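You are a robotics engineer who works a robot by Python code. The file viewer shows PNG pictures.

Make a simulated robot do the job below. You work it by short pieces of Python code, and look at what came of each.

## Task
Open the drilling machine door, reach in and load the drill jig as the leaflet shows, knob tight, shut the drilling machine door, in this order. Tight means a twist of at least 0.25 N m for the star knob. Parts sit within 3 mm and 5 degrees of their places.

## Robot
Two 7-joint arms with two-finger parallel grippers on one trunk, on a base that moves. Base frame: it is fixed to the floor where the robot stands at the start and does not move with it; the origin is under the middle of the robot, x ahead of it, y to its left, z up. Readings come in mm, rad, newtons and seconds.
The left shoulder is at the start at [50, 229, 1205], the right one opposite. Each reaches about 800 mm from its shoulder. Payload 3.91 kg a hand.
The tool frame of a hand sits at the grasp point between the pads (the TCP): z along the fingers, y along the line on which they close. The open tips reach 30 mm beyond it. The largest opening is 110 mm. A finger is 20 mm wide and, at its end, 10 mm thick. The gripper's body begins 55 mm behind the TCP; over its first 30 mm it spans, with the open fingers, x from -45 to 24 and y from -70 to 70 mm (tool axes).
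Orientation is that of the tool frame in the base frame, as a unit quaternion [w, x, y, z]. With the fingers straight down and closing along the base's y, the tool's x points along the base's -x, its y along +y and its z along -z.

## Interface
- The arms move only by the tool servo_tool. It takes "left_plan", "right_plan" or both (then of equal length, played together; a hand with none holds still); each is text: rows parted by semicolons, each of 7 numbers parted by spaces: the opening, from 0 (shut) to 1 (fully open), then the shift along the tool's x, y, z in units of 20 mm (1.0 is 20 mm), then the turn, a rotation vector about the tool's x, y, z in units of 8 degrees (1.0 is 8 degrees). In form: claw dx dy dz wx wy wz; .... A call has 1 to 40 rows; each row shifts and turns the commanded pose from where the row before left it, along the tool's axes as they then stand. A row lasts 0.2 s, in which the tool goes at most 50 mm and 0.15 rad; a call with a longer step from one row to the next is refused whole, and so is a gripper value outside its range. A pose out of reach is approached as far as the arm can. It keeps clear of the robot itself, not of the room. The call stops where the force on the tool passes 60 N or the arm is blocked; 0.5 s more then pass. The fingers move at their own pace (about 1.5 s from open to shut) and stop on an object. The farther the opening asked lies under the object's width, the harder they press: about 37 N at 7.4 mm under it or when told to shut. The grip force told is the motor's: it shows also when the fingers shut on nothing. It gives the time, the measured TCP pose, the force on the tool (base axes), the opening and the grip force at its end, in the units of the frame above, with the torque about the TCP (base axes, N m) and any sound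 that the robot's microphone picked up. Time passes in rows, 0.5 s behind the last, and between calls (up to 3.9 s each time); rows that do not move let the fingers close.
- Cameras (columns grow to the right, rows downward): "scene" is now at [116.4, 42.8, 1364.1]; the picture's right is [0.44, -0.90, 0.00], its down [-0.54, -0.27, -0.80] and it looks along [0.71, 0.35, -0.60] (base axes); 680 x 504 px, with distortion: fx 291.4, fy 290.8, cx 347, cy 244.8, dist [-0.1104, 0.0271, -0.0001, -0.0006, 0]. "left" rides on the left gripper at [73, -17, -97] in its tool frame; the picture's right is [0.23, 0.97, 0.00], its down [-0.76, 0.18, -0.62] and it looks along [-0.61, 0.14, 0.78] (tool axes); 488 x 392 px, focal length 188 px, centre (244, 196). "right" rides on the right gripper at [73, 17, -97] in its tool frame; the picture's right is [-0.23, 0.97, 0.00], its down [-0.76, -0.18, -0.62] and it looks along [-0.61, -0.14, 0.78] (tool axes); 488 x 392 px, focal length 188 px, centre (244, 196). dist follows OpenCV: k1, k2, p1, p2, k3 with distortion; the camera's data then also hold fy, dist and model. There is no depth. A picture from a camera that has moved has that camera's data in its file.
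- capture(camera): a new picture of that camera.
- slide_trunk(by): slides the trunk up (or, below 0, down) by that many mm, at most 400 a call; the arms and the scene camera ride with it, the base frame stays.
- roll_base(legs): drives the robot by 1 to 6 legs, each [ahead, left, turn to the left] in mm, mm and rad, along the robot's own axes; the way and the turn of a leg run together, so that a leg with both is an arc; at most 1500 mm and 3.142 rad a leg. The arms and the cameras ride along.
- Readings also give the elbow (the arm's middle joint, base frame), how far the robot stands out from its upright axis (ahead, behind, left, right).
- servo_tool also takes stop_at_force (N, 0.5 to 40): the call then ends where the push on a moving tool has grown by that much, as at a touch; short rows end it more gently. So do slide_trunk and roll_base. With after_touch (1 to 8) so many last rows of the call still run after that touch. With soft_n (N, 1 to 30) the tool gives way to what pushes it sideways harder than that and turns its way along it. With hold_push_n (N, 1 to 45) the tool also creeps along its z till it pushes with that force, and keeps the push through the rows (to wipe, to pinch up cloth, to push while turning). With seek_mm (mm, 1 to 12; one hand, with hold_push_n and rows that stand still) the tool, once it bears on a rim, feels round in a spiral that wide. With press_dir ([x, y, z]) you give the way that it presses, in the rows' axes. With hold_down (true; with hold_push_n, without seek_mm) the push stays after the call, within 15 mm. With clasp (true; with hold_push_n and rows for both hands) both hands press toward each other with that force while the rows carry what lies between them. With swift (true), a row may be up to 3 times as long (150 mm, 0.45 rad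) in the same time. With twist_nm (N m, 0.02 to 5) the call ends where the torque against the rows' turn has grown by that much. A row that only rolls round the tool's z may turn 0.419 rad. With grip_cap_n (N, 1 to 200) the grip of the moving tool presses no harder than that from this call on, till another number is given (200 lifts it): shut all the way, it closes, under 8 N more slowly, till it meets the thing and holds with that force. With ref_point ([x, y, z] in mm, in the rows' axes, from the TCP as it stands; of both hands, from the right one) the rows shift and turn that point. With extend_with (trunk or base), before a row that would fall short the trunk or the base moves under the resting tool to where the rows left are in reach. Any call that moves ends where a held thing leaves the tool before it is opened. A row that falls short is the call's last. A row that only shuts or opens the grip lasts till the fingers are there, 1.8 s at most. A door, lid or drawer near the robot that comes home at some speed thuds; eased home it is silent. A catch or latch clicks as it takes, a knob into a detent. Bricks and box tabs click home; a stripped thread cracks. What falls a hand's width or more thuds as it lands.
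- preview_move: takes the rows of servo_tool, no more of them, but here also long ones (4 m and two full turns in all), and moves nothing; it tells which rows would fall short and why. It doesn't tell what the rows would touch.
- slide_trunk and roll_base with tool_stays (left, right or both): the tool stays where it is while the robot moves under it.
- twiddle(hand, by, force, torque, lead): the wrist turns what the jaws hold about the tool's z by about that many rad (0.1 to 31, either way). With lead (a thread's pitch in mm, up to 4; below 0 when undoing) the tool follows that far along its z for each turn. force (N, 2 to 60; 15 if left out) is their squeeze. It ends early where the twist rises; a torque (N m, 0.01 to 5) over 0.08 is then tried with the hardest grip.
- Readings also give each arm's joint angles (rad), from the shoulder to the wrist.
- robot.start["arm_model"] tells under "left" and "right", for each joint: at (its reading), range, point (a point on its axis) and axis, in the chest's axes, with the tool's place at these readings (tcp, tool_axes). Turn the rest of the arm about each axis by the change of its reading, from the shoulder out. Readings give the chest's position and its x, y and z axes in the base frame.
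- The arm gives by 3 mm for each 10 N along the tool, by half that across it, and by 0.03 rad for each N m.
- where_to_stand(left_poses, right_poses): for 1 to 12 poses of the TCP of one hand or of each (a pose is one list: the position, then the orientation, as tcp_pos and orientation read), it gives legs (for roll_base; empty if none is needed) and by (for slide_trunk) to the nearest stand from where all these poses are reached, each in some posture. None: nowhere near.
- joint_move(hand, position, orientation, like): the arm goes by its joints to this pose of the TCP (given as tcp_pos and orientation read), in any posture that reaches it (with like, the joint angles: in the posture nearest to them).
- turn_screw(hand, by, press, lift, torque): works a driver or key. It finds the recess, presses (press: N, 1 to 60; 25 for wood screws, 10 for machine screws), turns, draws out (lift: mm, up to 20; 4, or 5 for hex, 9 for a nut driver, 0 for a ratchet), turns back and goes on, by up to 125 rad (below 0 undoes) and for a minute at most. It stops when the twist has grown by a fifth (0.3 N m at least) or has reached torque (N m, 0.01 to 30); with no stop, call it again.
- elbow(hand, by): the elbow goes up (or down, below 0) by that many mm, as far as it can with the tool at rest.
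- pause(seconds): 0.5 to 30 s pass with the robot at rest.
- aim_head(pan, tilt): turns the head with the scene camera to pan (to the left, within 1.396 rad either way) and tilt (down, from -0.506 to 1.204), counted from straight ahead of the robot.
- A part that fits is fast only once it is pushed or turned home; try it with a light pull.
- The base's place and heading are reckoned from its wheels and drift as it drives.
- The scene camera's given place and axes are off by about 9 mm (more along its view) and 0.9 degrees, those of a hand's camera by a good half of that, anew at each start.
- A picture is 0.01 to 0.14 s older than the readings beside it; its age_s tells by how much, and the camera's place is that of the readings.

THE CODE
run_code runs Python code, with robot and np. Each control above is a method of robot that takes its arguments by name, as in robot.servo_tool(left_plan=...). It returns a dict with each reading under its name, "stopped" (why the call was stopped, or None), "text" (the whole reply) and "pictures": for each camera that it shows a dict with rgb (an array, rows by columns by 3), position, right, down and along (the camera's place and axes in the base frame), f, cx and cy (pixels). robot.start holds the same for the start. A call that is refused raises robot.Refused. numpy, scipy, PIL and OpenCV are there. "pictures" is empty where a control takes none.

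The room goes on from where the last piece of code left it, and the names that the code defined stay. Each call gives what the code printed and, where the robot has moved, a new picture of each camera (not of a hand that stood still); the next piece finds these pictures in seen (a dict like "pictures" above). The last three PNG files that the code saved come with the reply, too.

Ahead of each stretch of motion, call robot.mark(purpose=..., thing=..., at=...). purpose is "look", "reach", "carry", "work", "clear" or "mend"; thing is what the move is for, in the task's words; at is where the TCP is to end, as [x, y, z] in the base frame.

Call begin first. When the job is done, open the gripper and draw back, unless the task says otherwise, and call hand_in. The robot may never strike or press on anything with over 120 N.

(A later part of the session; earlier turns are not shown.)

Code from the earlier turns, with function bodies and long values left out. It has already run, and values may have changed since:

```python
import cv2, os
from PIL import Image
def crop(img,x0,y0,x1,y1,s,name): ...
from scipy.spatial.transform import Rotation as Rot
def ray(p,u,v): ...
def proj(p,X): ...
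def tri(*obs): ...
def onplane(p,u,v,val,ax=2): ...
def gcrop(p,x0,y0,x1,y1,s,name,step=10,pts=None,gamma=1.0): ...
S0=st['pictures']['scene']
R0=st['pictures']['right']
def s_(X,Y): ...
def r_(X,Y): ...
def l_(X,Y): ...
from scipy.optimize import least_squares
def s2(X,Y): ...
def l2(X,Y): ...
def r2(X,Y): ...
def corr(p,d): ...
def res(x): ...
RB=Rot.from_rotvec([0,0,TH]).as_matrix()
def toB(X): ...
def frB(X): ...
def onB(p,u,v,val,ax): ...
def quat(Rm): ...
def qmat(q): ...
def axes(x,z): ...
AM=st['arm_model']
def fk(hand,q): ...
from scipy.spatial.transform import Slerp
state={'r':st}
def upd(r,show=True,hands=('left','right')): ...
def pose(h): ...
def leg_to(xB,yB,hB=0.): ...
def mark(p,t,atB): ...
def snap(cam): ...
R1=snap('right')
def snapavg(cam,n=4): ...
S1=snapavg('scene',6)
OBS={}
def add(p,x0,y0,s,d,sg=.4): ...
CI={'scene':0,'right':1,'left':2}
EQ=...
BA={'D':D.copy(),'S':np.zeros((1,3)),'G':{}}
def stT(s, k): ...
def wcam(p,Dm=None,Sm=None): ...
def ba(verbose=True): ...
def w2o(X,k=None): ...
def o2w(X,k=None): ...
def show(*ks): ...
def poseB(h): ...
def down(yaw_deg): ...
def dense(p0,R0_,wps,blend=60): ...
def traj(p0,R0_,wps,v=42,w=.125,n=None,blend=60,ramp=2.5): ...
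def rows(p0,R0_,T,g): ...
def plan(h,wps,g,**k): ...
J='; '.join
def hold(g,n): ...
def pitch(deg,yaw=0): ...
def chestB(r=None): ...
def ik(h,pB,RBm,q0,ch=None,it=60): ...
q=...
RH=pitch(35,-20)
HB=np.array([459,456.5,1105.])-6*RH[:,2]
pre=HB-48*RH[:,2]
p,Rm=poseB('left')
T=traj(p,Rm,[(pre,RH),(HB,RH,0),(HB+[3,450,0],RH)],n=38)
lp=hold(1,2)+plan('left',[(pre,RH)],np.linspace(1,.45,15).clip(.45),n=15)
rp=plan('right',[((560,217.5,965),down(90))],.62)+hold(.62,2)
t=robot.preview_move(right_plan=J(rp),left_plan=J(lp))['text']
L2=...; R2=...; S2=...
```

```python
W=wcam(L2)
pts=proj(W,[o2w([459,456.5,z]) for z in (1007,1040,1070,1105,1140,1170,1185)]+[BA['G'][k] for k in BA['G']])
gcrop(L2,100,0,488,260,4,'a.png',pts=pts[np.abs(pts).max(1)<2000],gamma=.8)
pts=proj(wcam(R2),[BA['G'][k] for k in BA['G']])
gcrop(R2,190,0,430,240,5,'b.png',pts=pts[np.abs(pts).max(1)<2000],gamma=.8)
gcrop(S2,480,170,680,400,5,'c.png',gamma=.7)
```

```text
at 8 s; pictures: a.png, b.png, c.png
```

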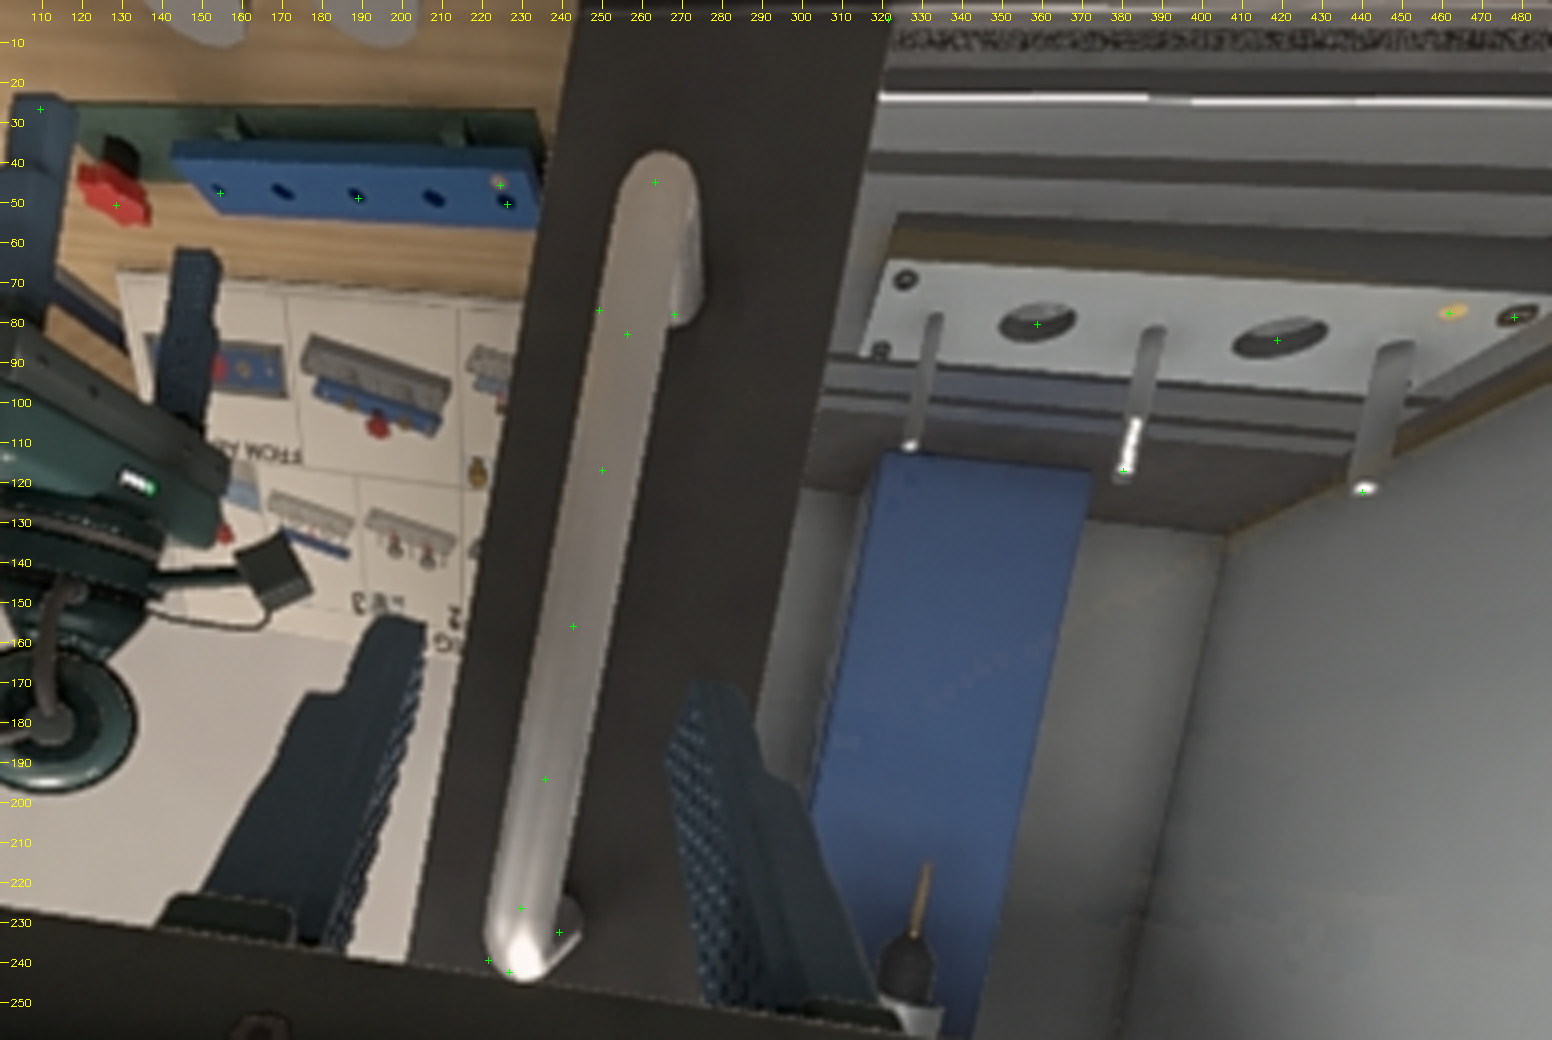

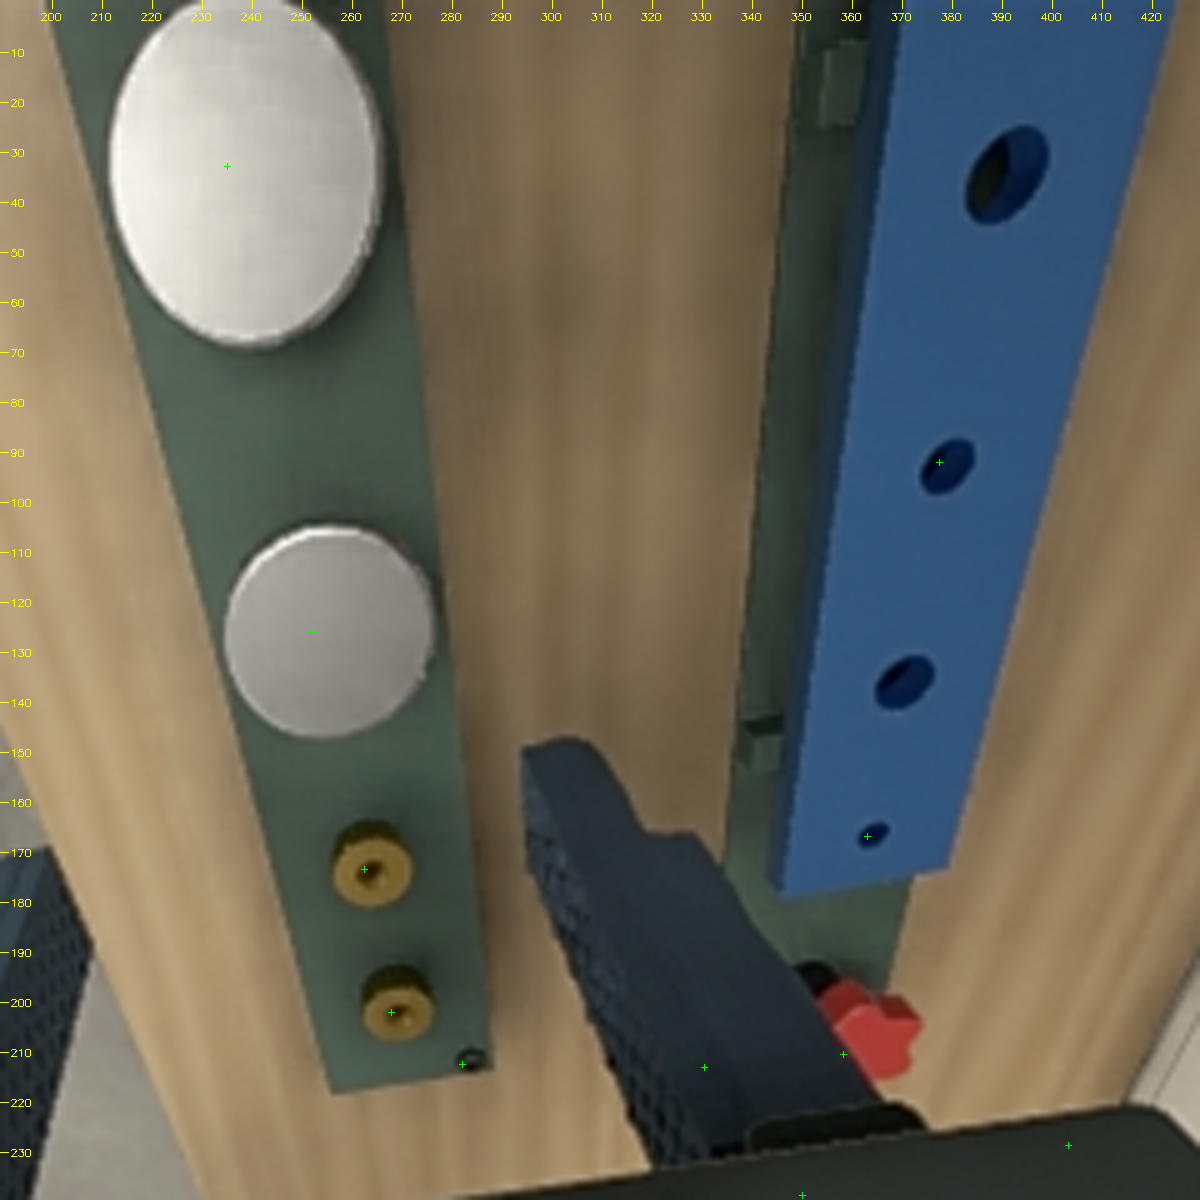

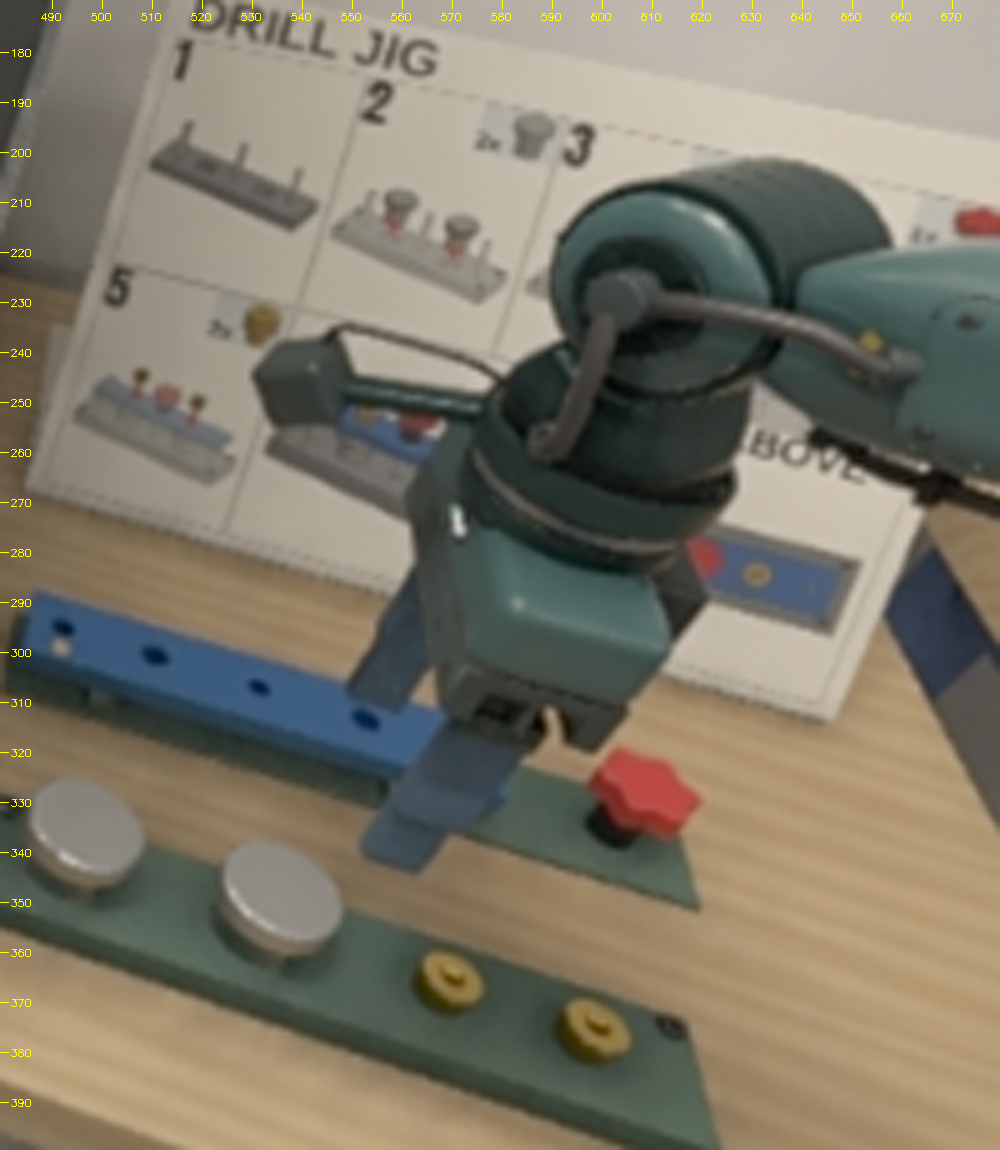

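```python
HB=np.array([459,457.3,1105.])-6*RH[:,2]
mark('reach','drilling machine door handle',HB)
lp=plan('left',[(HB,RH)],.45,v=18)+hold(0,1)
r=upd(robot.servo_tool(left_plan=J(lp)),hands=['left'])
```

```text
stopped: None | t 10.1 | base [65.7, 382.4, -0.175] | chest z 1205.9
left B [ 457.02  459.53 1107.4 ] x [-0.54, 0.191, -0.82] z [0.771, -0.279, -0.572] w 15.7 g 37.0 F [ 1.92  3.67 -0.1 ] T [-0.01 -0.03 -0.08] elb [ 276.49  775.57 1357.2 ] q [-0.922, 2.548, 0.946, 2.334, 0.693, -0.974, 1.815]
  > left joints allow a turn about the tool's z of: [4.712, -1.396]
at 10 s; pictures: scene, left
```

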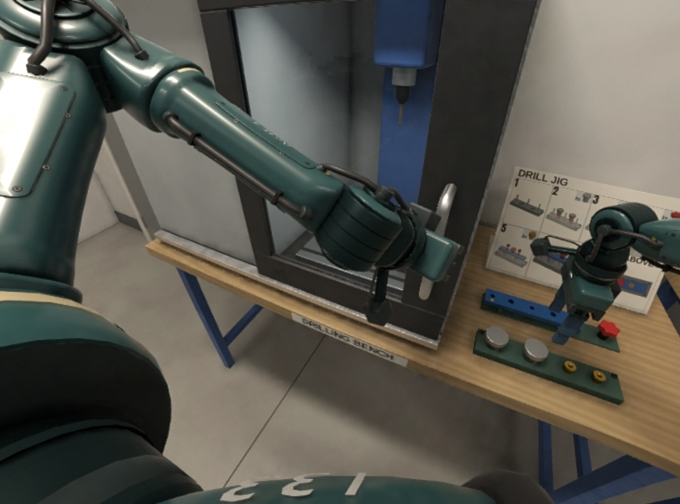

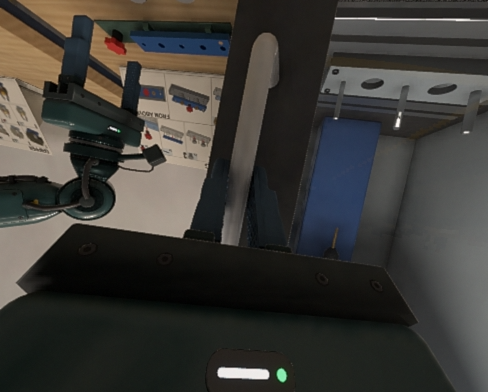

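```python
p,Rm=poseB('left');DOOR0=p.copy()
tgt=p+[2.8,370,0]
mark('work','drilling machine door',tgt+[0,40,0])
lp=plan('left',[(tgt,None)],0,v=26,ramp=4)
print(len(lp))
r=upd(robot.servo_tool(left_plan=J(lp),soft_n=10),hands=['left'])
```

```text
19
stopped: None | t 14.2 | base [65.6, 382.3, -0.176] | chest z 1205.7
left B [ 459.51  825.77 1107.2 ] x [-0.535, 0.199, -0.821] z [0.768, -0.292, -0.571] w 15.8 g 36.9 F [-1.69 -4.44 -0.9 ] T [-0.02 -0.11 -0.26] elb [  41.11  905.5  1091.8 ] q [-0.269, 1.154, 0.63, 1.97, 1.491, -1.072, -0.204]
  > left joints allow a turn about the tool's z of: [2.793, -3.142]
at 14 s; pictures: scene, left
```

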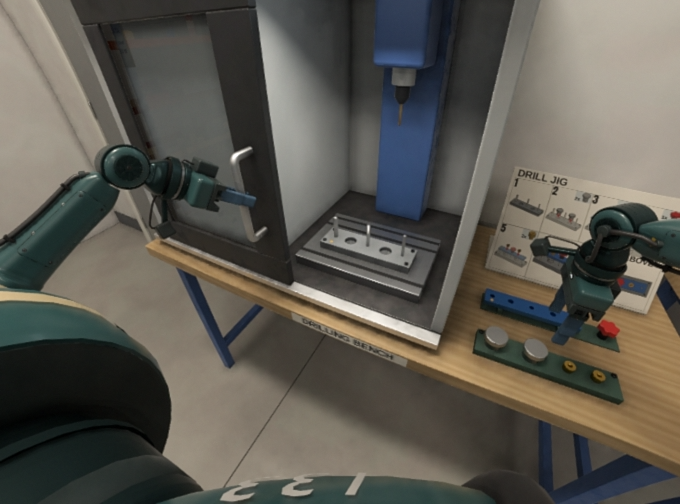

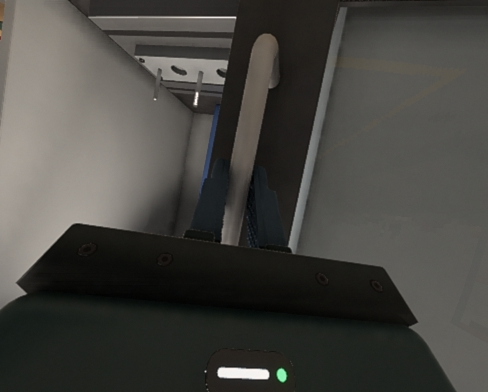

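```python
p,Rm=poseB('left')
T=[(p+np.array([.0075,1,0])*5*(i+1),Rm) for i in range(17)]
r=upd(robot.servo_tool(left_plan=J(rows(p,Rm,T,0)),stop_at_force=9),hands=['left'])
print(poseB('left')[0]-DOOR0)
S3=snapavg('scene')
```

```text
stopped: stopped in row 17 (left hand): the force on the tool changed by as much as was asked; the commanded pose now lies on the row's line, as far along as the tool got | t 18.2 | base [65.7, 382.5, -0.175] | chest z 1205.7
left B [ 460.22  901.52 1108.2 ] x [-0.535, 0.199, -0.821] z [0.768, -0.292, -0.571] w 15.7 g 37.0 F [-0.29 -4.31  1.  ] T [ 0.08 -0.16 -0.04] elb [  48.46  905.82 1091.4 ] q [-0.222, 1.148, 0.677, 1.724, 1.616, -1.159, -0.466]
  > left joints allow a turn about the tool's z of: [2.443, -3.491]
  > stopped in row 17 (left hand): the force on the tool changed by as much as was asked; the commanded pose now lies on the row's line, as far along as the tool got
[  3.19 441.99   0.8 ]
at 18 s; pictures: scene, left
```

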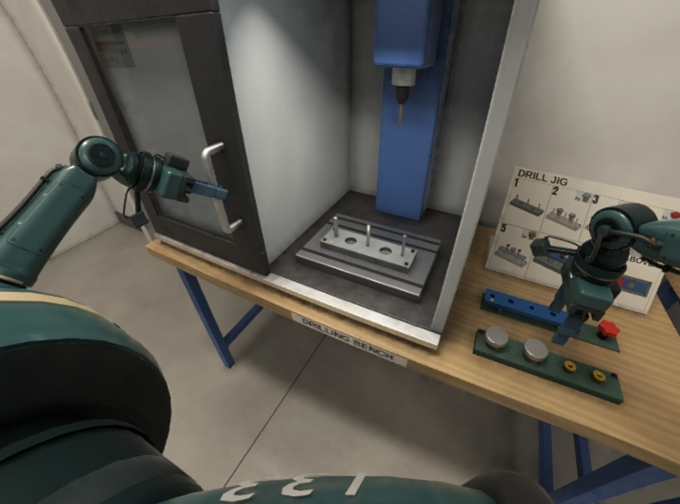

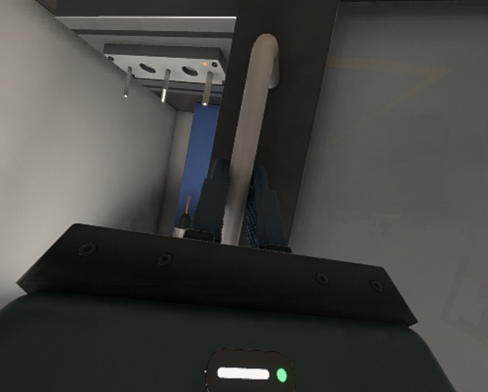

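```python
from scipy.ndimage import map_coordinates, gaussian_filter
def rays(W,uv):
    uv=np.atleast_2d(np.array(uv,float))
    if W.get('dist') is not None:
        K=np.array([[W['f'],0,W['cx']],[0,W['fy'],W['cy']],[0,0,1.]])
        xy=cv2.undistortPointsIter(uv[:,None,:].copy(),K,np.array(W['dist']),None,None,(3,50,1e-9))[:,0]
    else: xy=(uv-[W['cx'],W['cy']])/W['f']
    return xy[:,:1]*W['right']+xy[:,1:]*W['down']+W['along']
def back(W,uv,z):
    d=rays(W,uv);return W['position']+d*((z-W['position'][2])/d[:,2])[:,None]
def circ(p,c,rad,sgn=0,win=3.,arc=(0,360),W=None,fixr=False,chan=None,it=3):
    # edge fit of a level circle; sgn +1: brighter outside, -1: darker outside, 0: colour change
    W=W or wcam(p);c=np.array(c,float);img=p['rgb'].astype(float)
    if chan is not None: img=(img@np.array(chan,float))[...,None]
    for k in range(it):
        a=np.radians(np.linspace(*arc,72,endpoint=False));dirs=np.c_[np.cos(a),np.sin(a),0*a]
        e0=proj(W,c+rad*dirs);tn=proj(W,c+rad*np.c_[np.cos(a+.01),np.sin(a+.01),0*a])-e0;nn=np.c_[tn[:,1],-tn[:,0]];nn/=np.linalg.norm(nn,axis=1)[:,None]
        nn*=np.sign(((proj(W,c+1.05*rad*dirs)-e0)*nn).sum(1))[:,None]
        w=win if k==0 else min(win,1.8);t=np.arange(-w-.5,w+.51,.1);uv=e0[:,None]+t[None,:,None]*nn[:,None]
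        pr=np.stack([map_coordinates(img[...,j],[uv[...,1],uv[...,0]],order=3,mode='nearest') for j in range(img.shape[2])],-1)
        g=pr[:,10:]-pr[:,:-10];g=np.linalg.norm(g,axis=2) if sgn==0 else sgn*g.mean(2)
        j=g.argmax(1);E=e0+t[5:-5][j][:,None]*nn;st_=g.max(1)
        ok=(j>0)&(j<g.shape[1]-1)&(E[:,0]>1)&(E[:,1]>1)&(E[:,0]<img.shape[1]-2)&(E[:,1]<img.shape[0]-2)&(st_>.2*np.median(st_))
        E=E[ok];X=back(W,E,c[2])[:,:2]
        so=least_squares(lambda x:np.r_[np.linalg.norm(X-x[:2],axis=1)-x[2],(x[2]-rad)*(100 if fixr else 0)],[c[0],c[1],rad],loss='cauchy',f_scale=.25)
        c[:2]=so.x[:2];rad=so.x[2]
    return c,rad,float(np.median(np.abs(so.fun))),E
def addc(p,name,c,rad,sg=.25,**k):
    c,rad,e,E=circ(p,c,rad,**k);u,v=proj(wcam(p),c)[0];OBS.setdefault(name,{})[p['i']]=(u,v,sg)
    print(name,p['i'],c,'r',round(rad,2),'err',round(e,2),len(E));return E
def seed(p,x0,y0,s,X,Y,z): return back(wcam(p),[[x0+X/s-.5,y0+Y/s-.5]],z)[0]
E=[]
E.append(addc(R2,'blankR',seed(R2,190,0,5,330,634,853.6),22,sgn=-1))
E.append(addc(R2,'blankL',seed(R2,190,0,5,247,178,853.6),22,sgn=-1))
E.append(addc(R2,'plate mid',seed(R2,190,0,5,947,467,832.6),5,sgn=1,win=2))
E.append(addc(R2,'plate bL',seed(R2,190,0,5,1007,177,832.6),7,sgn=1,win=2))
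E.append(addc(R2,'plate bR',seed(R2,190,0,5,905,683,832.6),7,sgn=1,win=2))
E.append(addc(R2,'plate hR',seed(R2,190,0,5,872,835,832.6),4,sgn=1,win=2))
E.append(addc(R2,'bushL',seed(R2,190,0,5,372,872,834.4),10,sgn=-1,win=2))
E.append(addc(R2,'bushR',seed(R2,190,0,5,398,1012,834.4),10,sgn=-1,win=2))
add(R2,190,0,5,{'tray screw':(470,1059)})
add(S1,465,160,6,{'plate bL':(278,848),'plate bR':(531,925)})
add(R1,160,110,7,{'plate bL':(539,666),'plate bR':(379,695)})
add(S0,260,120,5,{'plate bL':(757,709),'plate bR':(924,779)})
add(L2,100,0,4,{'plate bL':(434,198),'plate bR':(283,191),'plate hR':(218,191),'plate mid':(356,195),'plate hL':(506,201),'plate dot':(498,182),'jig dot':(1452,311),'jig screw':(1517,315),'jig screw FR':(906,279),'jig screw BR':(881,351),'stud top':(1123,479)})
E2=[addc(L2,'holeR',BA['G']['holeR'],14,sgn=1,win=2),addc(L2,'holeL',BA['G']['holeL'],14,sgn=1,win=2)]
gcrop(R2,190,0,430,240,5,'a.png',pts=np.concatenate(E)[::3],gamma=.8)
gcrop(S3,260,180,480,360,6,'b.png',gamma=.8)
gcrop(S3,200,0,560,360,3,'c.png',gamma=.7,step=20)
```

```text
blankR 8 [571.86 219.1  853.6 ] r 22.89 err 0.18 72
blankL 8 [571.86 298.12 853.6 ] r 22.47 err 0.08 62
plate mid 8 [709.9  219.44 832.6 ] r 5.42 err 0.08 72
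plate bL 8 [710.09 268.65 832.6 ] r 6.96 err 0.07 72
plate bR 8 [709.88 170.32 832.6 ] r 6.85 err 0.12 72
plate hR 8 [709.64 126.27 832.6 ] r 3.9 err 0.15 72
bushL 8 [571.94 144.75 834.4 ] r 11.06 err 0.14 72
bushR 8 [571.85  90.45 834.4 ] r 11.02 err 0.17 72
holeR 7 [684.92 598.   894.63] r 15.83 err 0.19 72
holeL 7 [685.42 697.85 894.65] r 15.85 err 0.09 72
at 18 s; pictures: a.png, b.png, c.png
```

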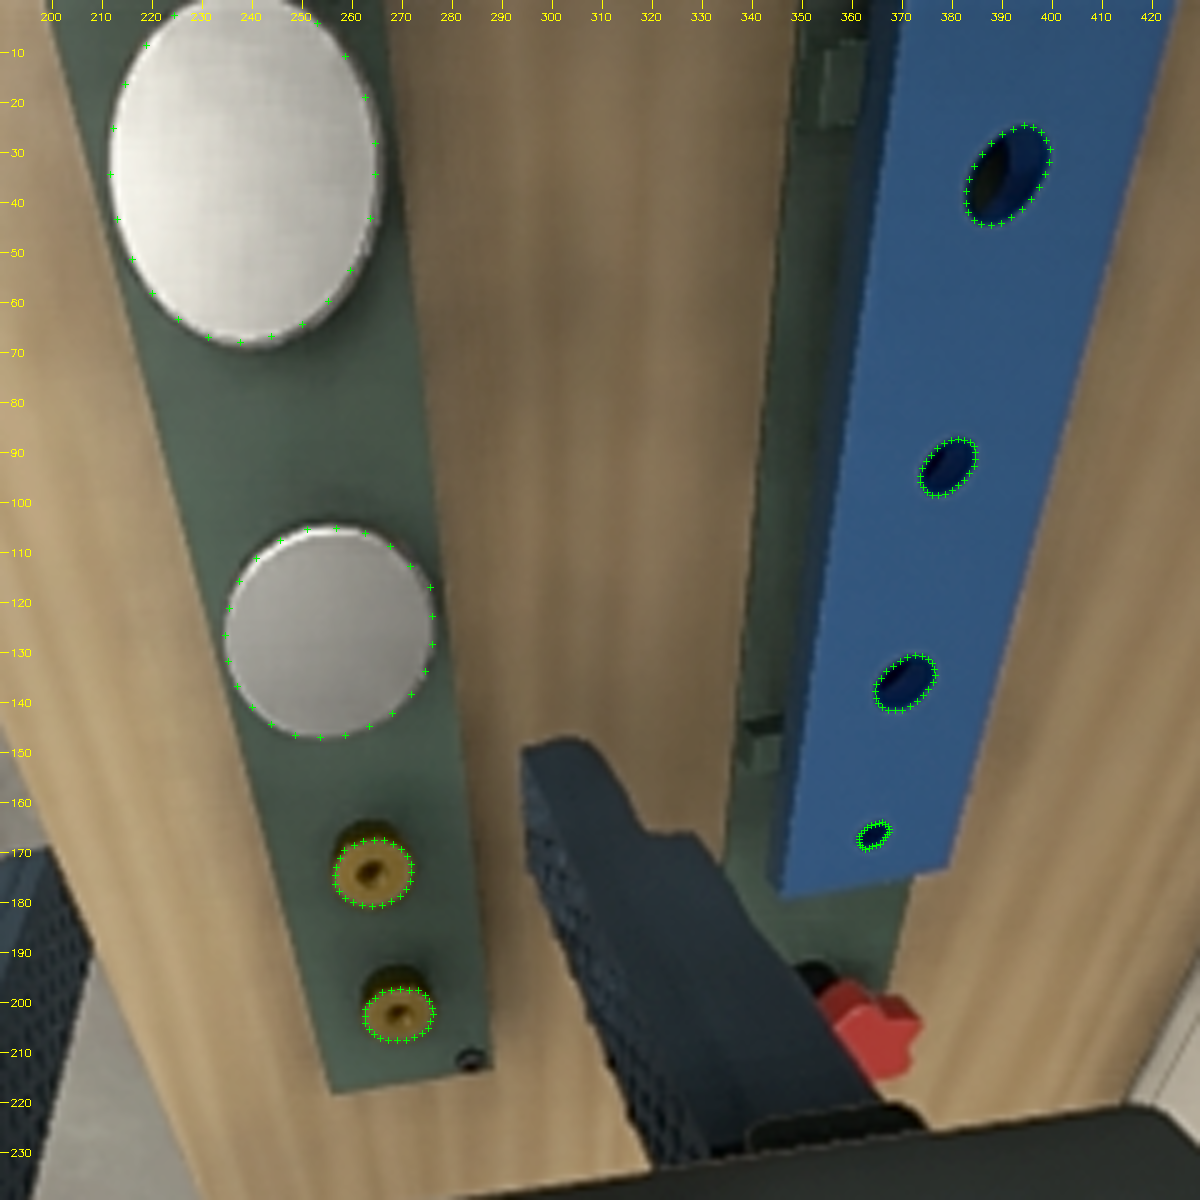

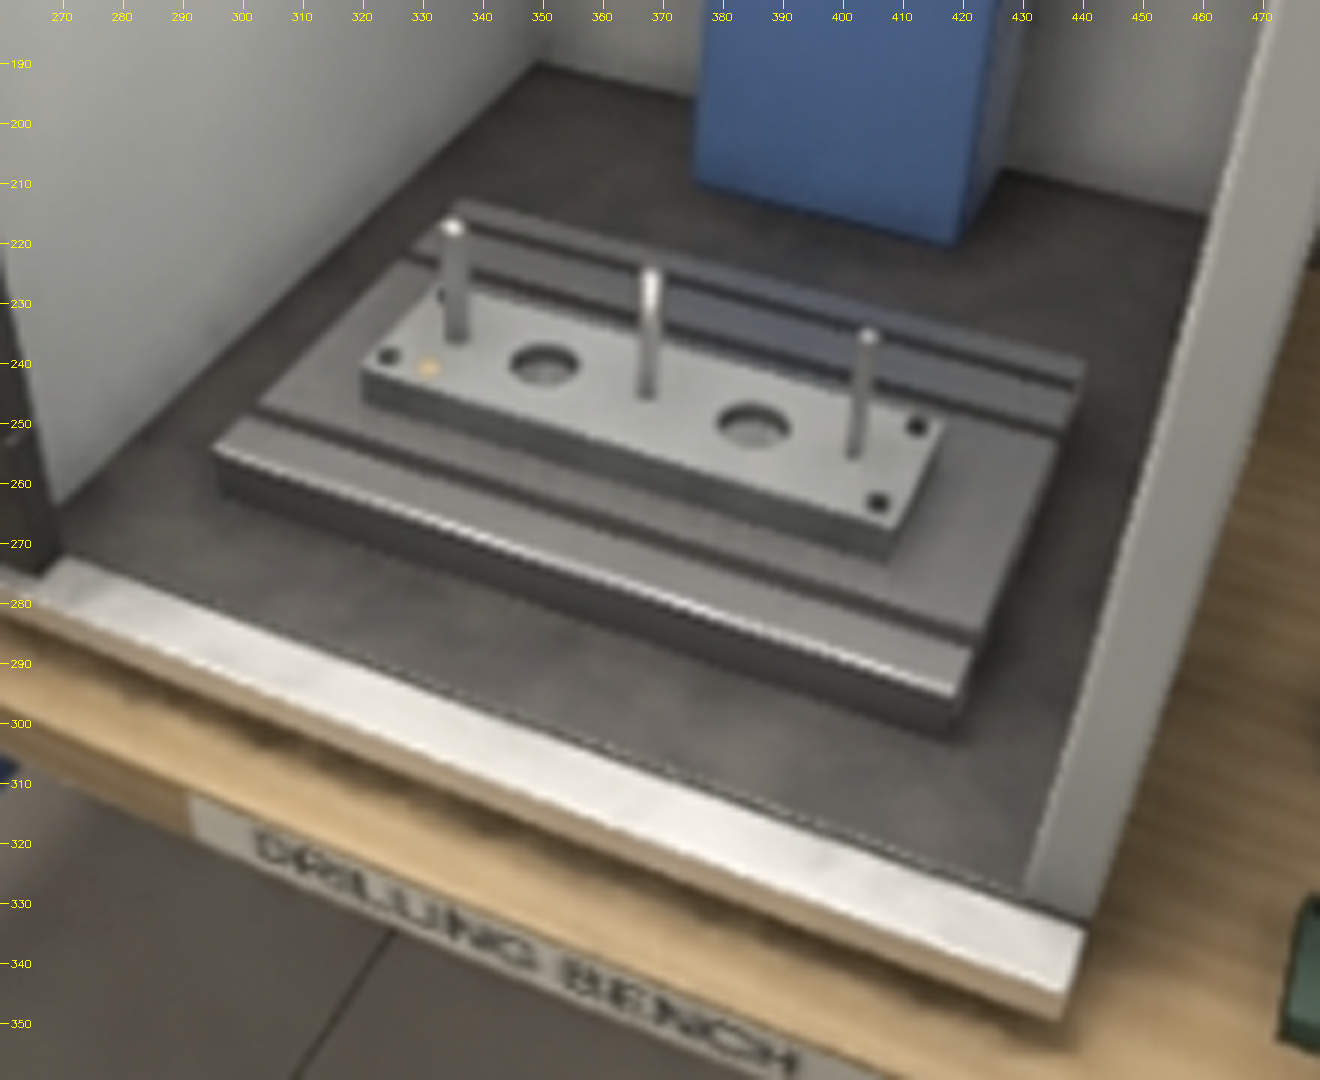

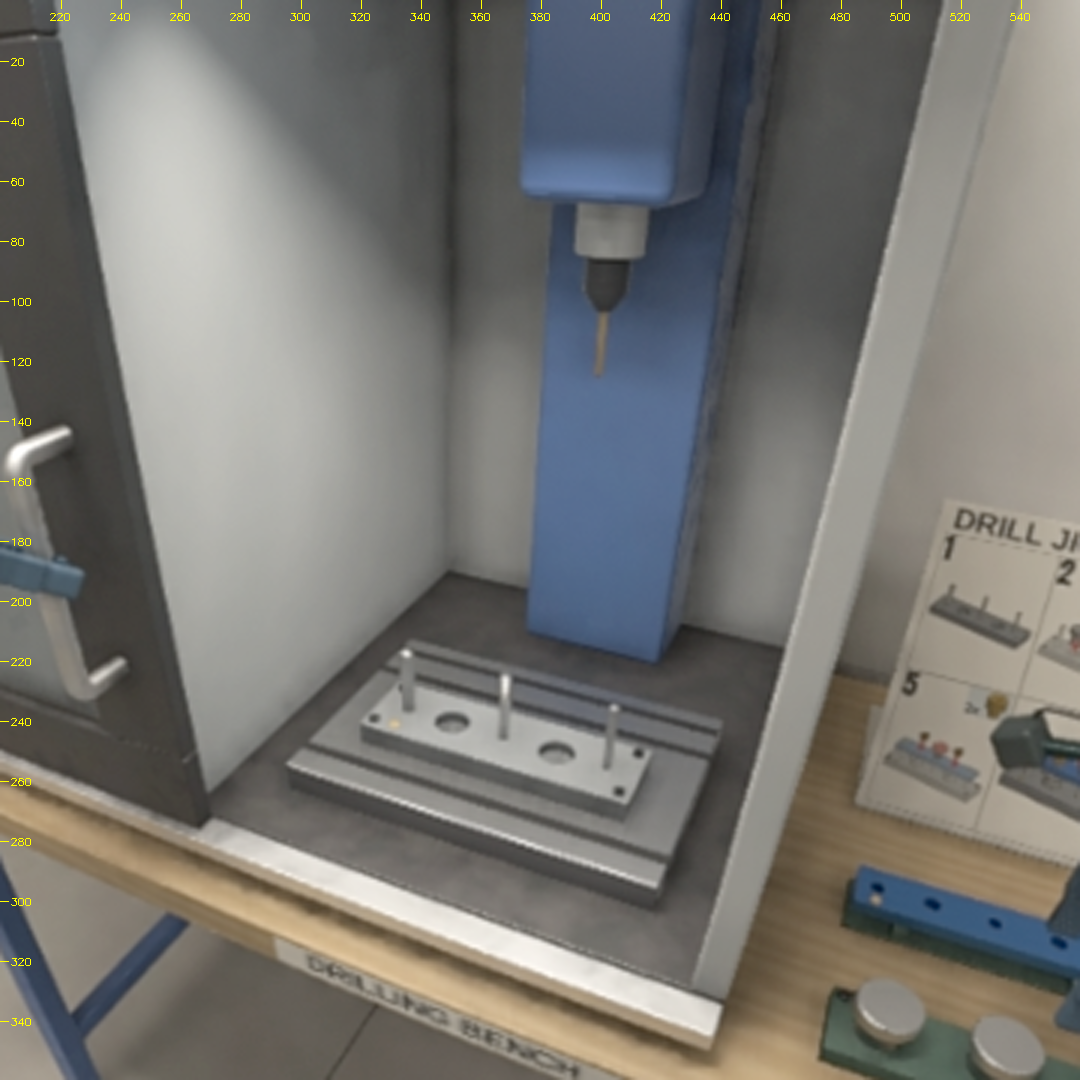

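```python
add(S3,260,180,6,{'jig screw FR':(878,502),'jig screw BR':(917,426),'jig screw':(388,356),'jig dot':(429,367),'pinR top':(869,334),'stud top':(652,272),'jig pinL top':(452,226)})
del OBS['stud top'][S1['i']]
add(L2,100,0,4,{'pinR top':(910,446),'jig pinL top':(1364,489),'drill tip':(929,862)})
add(S3,200,0,3,{'drill tip':(599,375)})
addc(S3,'holeR',BA['G']['holeR'],16,sgn=1,win=1.5);addc(S3,'holeL',BA['G']['holeL'],16,sgn=1,win=1.5)
EQ+=[('plate bL','plate mid',2,.2),('plate bR','plate mid',2,.2),('jig screw','jig screw FR',2,.3),('jig screw BR','jig screw FR',2,.3)]
ba();show()
W=wcam(S3)
def onax(W,u,v,val,ax):
    d=rays(W,[[u,v]])[0];return W['position']+d*(val-W['position'][ax])/d[ax]
def px(x0,y0,s,X,Y): return x0+X/s-.5,y0+Y/s-.5
print('post',onax(W,*px(260,180,6,1025,890),842,2),onax(W,*px(260,180,6,1087,925),842,2),onax(W,*px(260,180,6,65,556),842,2),onax(W,*px(260,180,6,40,578),848,2))
print('head front at y=647',onax(W,*px(200,0,3,595,190),647,1),onax(W,*px(200,0,3,610,258),647,1))
print('column',onax(W,*px(260,180,6,697,183),842,2),onax(W,*px(260,180,6,955,248),842,2))
```

```text
holeR 10 [684.75 597.95 894.63] r 15.63 err 0.04 72
holeL 10 [685.4  698.   894.65] r 15.64 err 0.29 72
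cost 58.0 n 363
[[ 0.52  6.55 -3.5  -0.22  0.11  0.05]
 [-2.32  0.86  2.89 -0.01 -0.18 -0.29]
 [ 3.57 -2.04 -1.14 -0.05  0.14 -0.05]]
[[0.   0.   0.  ]
 [0.74 1.62 0.41]]
bushR            [570.67  91.9  832.1 ] odo [567.78  86.22 832.1 ] sd [1.04 1.17 1.58]
bushL            [570.71 146.52 832.09] odo [568.21 140.84 832.09] sd [1.08 1.23 1.58]
blankR           [570.57 221.2  850.9 ] odo [568.6  215.51 850.9 ] sd [1.2  1.33 1.61]
blankL           [570.58 300.87 850.87] odo [569.19 295.19 850.87] sd [1.33 1.51 1.61]
knob             [709.52  51.75 840.26] odo [706.34  45.08 840.26] sd [2.1  1.49 2.29]
plate hR         [710.42 126.3  829.02] odo [707.77 119.62 829.02] sd [1.24 1.34 1.7 ]
plate hL         [710.33 315.62 829.05] odo [709.04 308.93 829.05] sd [1.52 1.71 1.72]
plate mid        [710.46 221.14 828.99] odo [708.49 214.45 828.99] sd [1.25 1.48 1.71]
plate dot        [696.23 315.57 829.07] odo [694.94 308.98 829.07] sd [1.53 1.71 1.76]
rail end         [505.2  412.5  837.16] odo [504.61 407.28 837.16] sd [1.85 1.71 2.54]
handle top       [ 461.32  455.27 1182.25] odo [ 461.03  450.36 1182.25] sd [3.82 4.81 2.8 ]
handle top door  [ 507.76  461.35 1183.55] odo [ 507.51  456.11 1183.55] sd [1.55 1.97 1.42]
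handle bot door  [ 507.96  461.27 1004.09] odo [ 507.71  456.03 1004.09] sd [1.5  1.89 1.67]
jig dot          [662.47 745.7  892.06] odo [664.26 739.35 892.06] sd [1.95 2.51 1.86]
jig screw        [659.87 765.55 893.75] odo [661.8  759.21 893.75] sd [2.09 2.64 2.09]
jig pinL top     [687.62 745.52 954.03] odo [689.41 738.98 954.03] sd [2.22 2.68 2.  ]
tray2 corner     [681.33  16.91 804.1 ] odo [677.9   10.44 804.1 ] sd [2.36 1.43 2.59]
bench FL         [ 478.52 1367.74  791.39] odo [ 484.77 1362.69  791.39] sd [3.23 6.48 4.13]
leg foot         [ 527.28 1295.09    0.34] odo [ 533.01 1289.69    0.34] sd [4.39 4.33 4.6 ]
label R top      [472.92 460.83 792.08] odo [472.68 455.84 792.08] sd [1.56 1.7  2.01]
label L top      [473.62 761.86 792.43] odo [475.54 756.86 792.43] sd [1.95 2.4  2.13]
bench FR         [ 476.5  -140.3   791.36] odo [ 471.95 -145.3   791.36] sd [2.53 1.7  4.2 ]
leaf BL          [849.27 340.51 803.42] odo [848.16 332.82 803.42] sd [3.29 2.01 3.17]
tray screw       [592.31  54.44 820.5 ] odo [589.15  48.6  820.5 ] sd [1.2  1.24 1.88]
holeR            [686.98 600.27 892.18] odo [687.72 593.75 892.18] sd [1.94 2.23 1.84]
holeL            [687.31 700.27 892.19] odo [688.77 693.74 892.19] sd [1.94 2.41 1.84]
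winBR            [508.93 503.63 922.55] odo [508.99 498.38 922.55] sd [1.78 1.88 1.88]
doorBL           [510.04 882.5  848.19] odo [512.81 877.23 848.19] sd [2.36 2.94 2.85]
doorBR           [508.19 415.98 848.29] odo [507.62 410.74 848.29] sd [2.17 1.83 2.88]
stud top         [685.13 650.1  960.3 ] odo [686.24 643.59 960.3 ] sd [2.47 2.44 2.2 ]
plate bL         [710.6  271.03 828.99] odo [708.99 264.34 828.99] sd [1.28 1.59 1.72]
plate bR         [710.48 171.36 828.98] odo [708.16 164.68 828.98] sd [1.25 1.39 1.71]
jig screw FR     [658.97 535.84 893.75] odo [659.26 529.52 893.75] sd [2.41 2.21 2.11]
jig screw BR     [716.24 535.65 893.76] odo [716.52 528.91 893.76] sd [2.74 2.26 2.13]
pinR top         [686.76 555.69 954.75] odo [687.19 549.17 954.75] sd [5.53 2.44 3.28]
drill tip        [ 869.35  649.11 1161.67] odo [ 870.44  641.28 1161.67] sd [5.45 3.41 1.92]
post [536.63 435.56 842.  ] [530.95 411.55 842.  ] [528.51 857.4  842.  ] [507.69 853.51 848.  ]
head front at y=647 [ 810.32  647.   1309.25] [ 864.46  647.   1256.49]
column [948.16 726.41 842.  ] [946.4  572.15 842.  ]
at 18 s; pictures: none, as the robot has not moved
```

```python
CMD={}
p,Rm=poseB('left');DOOR1=p.copy()
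lp=hold(.45,1)+plan('left',[(p-75*Rm[:,2],None,50),((215,850,985),pitch(50,-20))],.45)
g1=w2o(BA['G']['blankR'])+[0,0,12]
rp=plan('right',[(g1+[0,0,55],down(89.6),30),(g1,None)],.62,v=16)
rp=hold(.62,1)+rp+hold(.62,len(lp)-len(rp)-1) if len(lp)>len(rp) else hold(.62,1)+rp
lp=lp+hold(.45,len(rp)-len(lp))
t=robot.preview_move(right_plan=J(rp),left_plan=J(lp))['text'];print(t,len(lp),g1)
if t.startswith('every'):
    mark('reach','first blank for the drill jig',g1)
    r=upd(robot.servo_tool(left_plan=J(lp),right_plan=J(rp)))
    R3=snapavg('right');print(r['stands out'])
```

```text
every row is in reach 12 [568.6  215.51 862.9 ]
stopped: None | t 22.4 | base [65.6, 382.3, -0.176] | chest z 1205.2
left B [216.15 850.13 986.4 ] x [-0.726, 0.252, -0.64] z [0.606, -0.206, -0.769] w 49.8 g 0.1 F [-0.2  -0.03 -0.1 ] T [ 0.04 -0.    0.  ] elb [-118.83  749.47  981.7 ] q [-0.688, 0.368, 1.25, 2.304, 1.445, -1.613, -0.688]
right B [567.05 215.24 864.7 ] x [0.008, 1.0, -0.001] z [0.002, -0.001, -1.0] w 68.4 g 0.1 F [ 0.12 -0.69  0.3 ] T [ 0.03 -0.01  0.01] elb [ 340.17   56.92 1168.2 ] q [1.475, 0.393, -1.939, 1.093, -1.461, 1.173, -0.876]
  > left joints allow a turn about the tool's z of: [2.269, -3.665]
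  > right joints allow a turn about the tool's z of: [3.84, -2.094]
[623.0, 295.0, 552.0, 403.0]
at 22 s; pictures: scene, right, left
```

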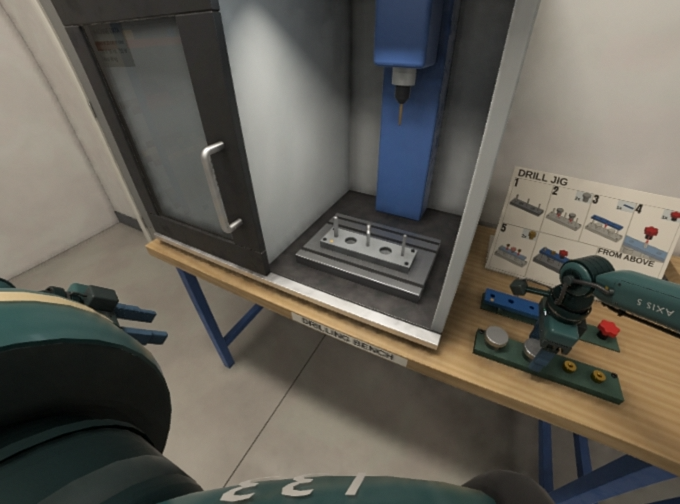

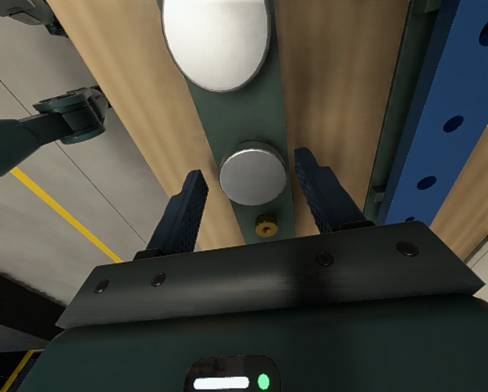

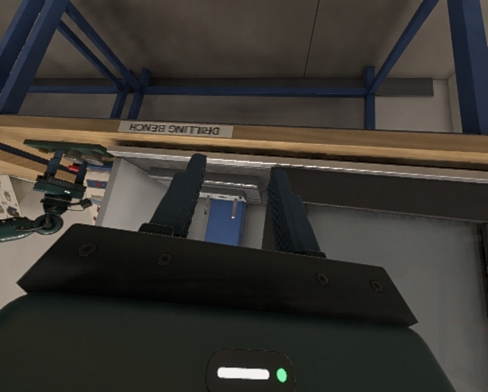

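```python
E=[]
E.append(addc(R3,'blankR',BA['G']['blankR'],22.5,sgn=-1,win=2.5))
E.append(addc(R3,'blankL',BA['G']['blankL'],22.5,sgn=-1,win=3))
E.append(addc(R3,'plate mid',BA['G']['plate mid'],5.4,sgn=1,win=3))
E.append(addc(R3,'plate bR',BA['G']['plate bR'],6.9,sgn=1,win=3))
E.append(addc(R3,'bushL',BA['G']['bushL'],11,sgn=-1,win=2))
gcrop(R3,170,90,330,250,8,'a.png',pts=np.concatenate(E)[::3],gamma=.8)
ba();show('blankR','blankL','plate mid','bushL','holeL')
```

```text
blankR 11 [571.92 220.36 850.9 ] r 23.25 err 0.19 72
blankL 11 [571.67 300.67 850.87] r 22.58 err 0.1 46
plate mid 11 [712.02 220.77 828.99] r 5.62 err 0.07 72
plate bR 11 [711.87 170.91 828.98] r 7.01 err 0.1 72
bushL 11 [571.77 145.48 832.09] r 11.13 err 0.12 71
cost 71.4 n 373
[[ 1.58  6.51 -3.38 -0.24  0.02  0.17]
 [-5.33  0.26  4.1   0.04  0.05 -0.13]
 [ 1.8  -1.36 -1.46  0.04  0.24  0.07]]
[[0.   0.   0.  ]
 [1.11 0.55 0.41]]
  outlier blankL 8 [0.82 0.04]
  outlier label L top 1 [-1.43 -0.04]
blankR           [569.84 220.76 851.  ] odo [567.51 216.13 851.  ] sd [1.01 1.11 1.39]
blankL           [569.7  299.95 850.97] odo [567.93 295.32 850.97] sd [1.12 1.19 1.4 ]
plate mid        [708.43 221.03 829.92] odo [706.1  215.4  829.92] sd [1.06 1.23 1.34]
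bushL            [569.75 146.5  832.12] odo [566.89 141.87 832.12] sd [0.89 1.06 1.39]
holeL            [685.68 698.49 893.52] odo [686.78 693.02 893.52] sd [1.83 1.91 1.66]
at 22 s; pictures: a.png
```

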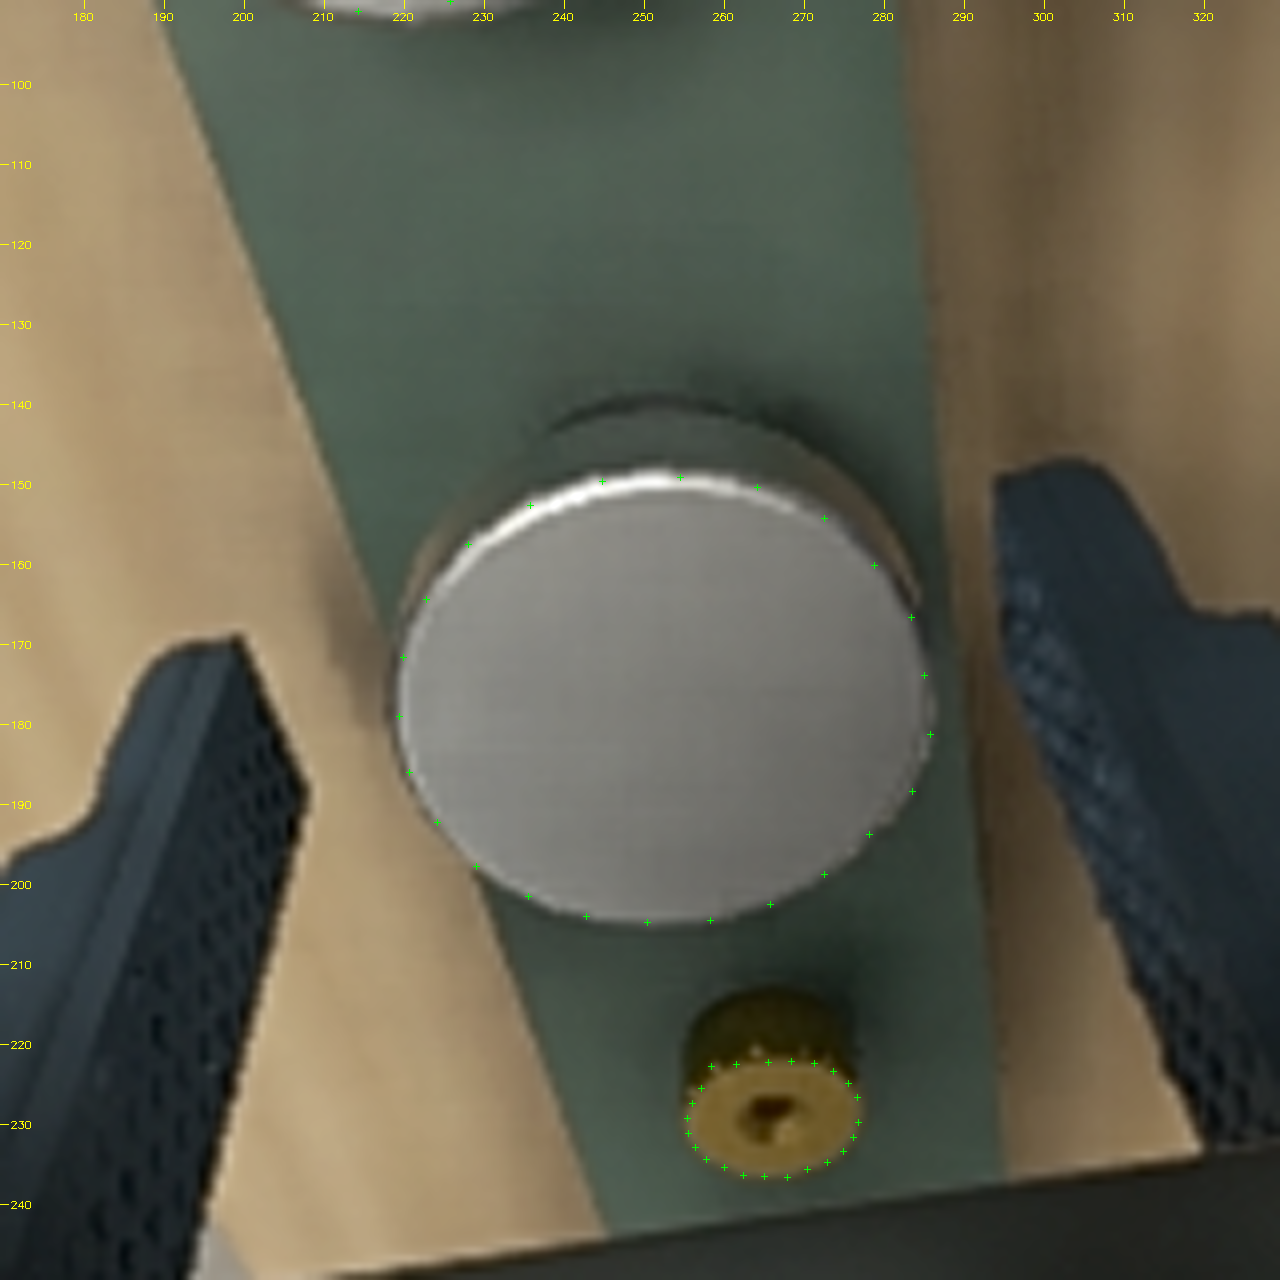

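```python
def tcam(p,Dm=None):
    # camera in the tool frame
    Dm=BA['D'] if Dm is None else Dm;h=p['cam'];q=corr(p,Dm[CI[h]]);o=np.array(p['r'][h+'_tcp_pos']);Rm=qmat(p['r'][h+'_orientation'])
    q['position']=(q['position']-o)@Rm
    for a in('right','down','along'): q[a]=q[a]@Rm
    return q
for p in (R0,R1,R2,R3):
    T_=tcam(p,np.zeros((3,6)));print(T_['position'],T_['right'].round(4).tolist(),T_['along'].round(4).tolist(),p['r']['right_width'])
fc=[px(170,90,8,*a) for a in [(240,635),(309,795),(995,483),(1001,650)]]
print(back(tcam(R3),fc,30));print(back(tcam(R3,np.zeros((3,6))),fc,30))
gcrop(R1,140,160,200,220,12,'a.png',gamma=.6);gcrop(R0,305,130,365,190,12,'b.png',gamma=.6)
a=np.concatenate([np.array(Image.open('a.png')),np.array(Image.open('b.png'))],1);Image.fromarray(a).save('a.png')
gcrop(R3,175,155,235,215,12,'b.png',gamma=.6);gcrop(R3,275,135,335,195,12,'c.png',gamma=.6)
a=np.concatenate([np.array(Image.open('b.png')),np.array(Image.open('c.png'))],1);Image.fromarray(a).save('b.png');os.remove('c.png')
```

```text
[ 72.5   16.4  -98.47] [-0.2286, 0.9734, -0.0008] [-0.608, -0.1423, 0.7811] 110.1
[ 73.24  16.35 -97.2 ] [-0.2271, 0.9738, -0.0011] [-0.607, -0.1406, 0.7821] 110.1
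[ 73.01  16.1  -97.37] [-0.2266, 0.974, 0.0019] [-0.6066, -0.1427, 0.7821] 68.4
[ 73.98  17.37 -97.87] [-0.226, 0.9741, 0.0025] [-0.6068, -0.1428, 0.782] 68.4
[[  9.   -38.25  30.  ]
 [-10.39 -38.26  30.  ]
 [  8.68  32.8   30.  ]
 [ -8.74  32.29  30.  ]]
[[  8.93 -33.73  30.  ]
 [-10.95 -33.79  30.  ]
 [  8.41  39.07  30.  ]
 [ -9.46  38.5   30.  ]]
at 22 s; pictures: a.png, b.png
```

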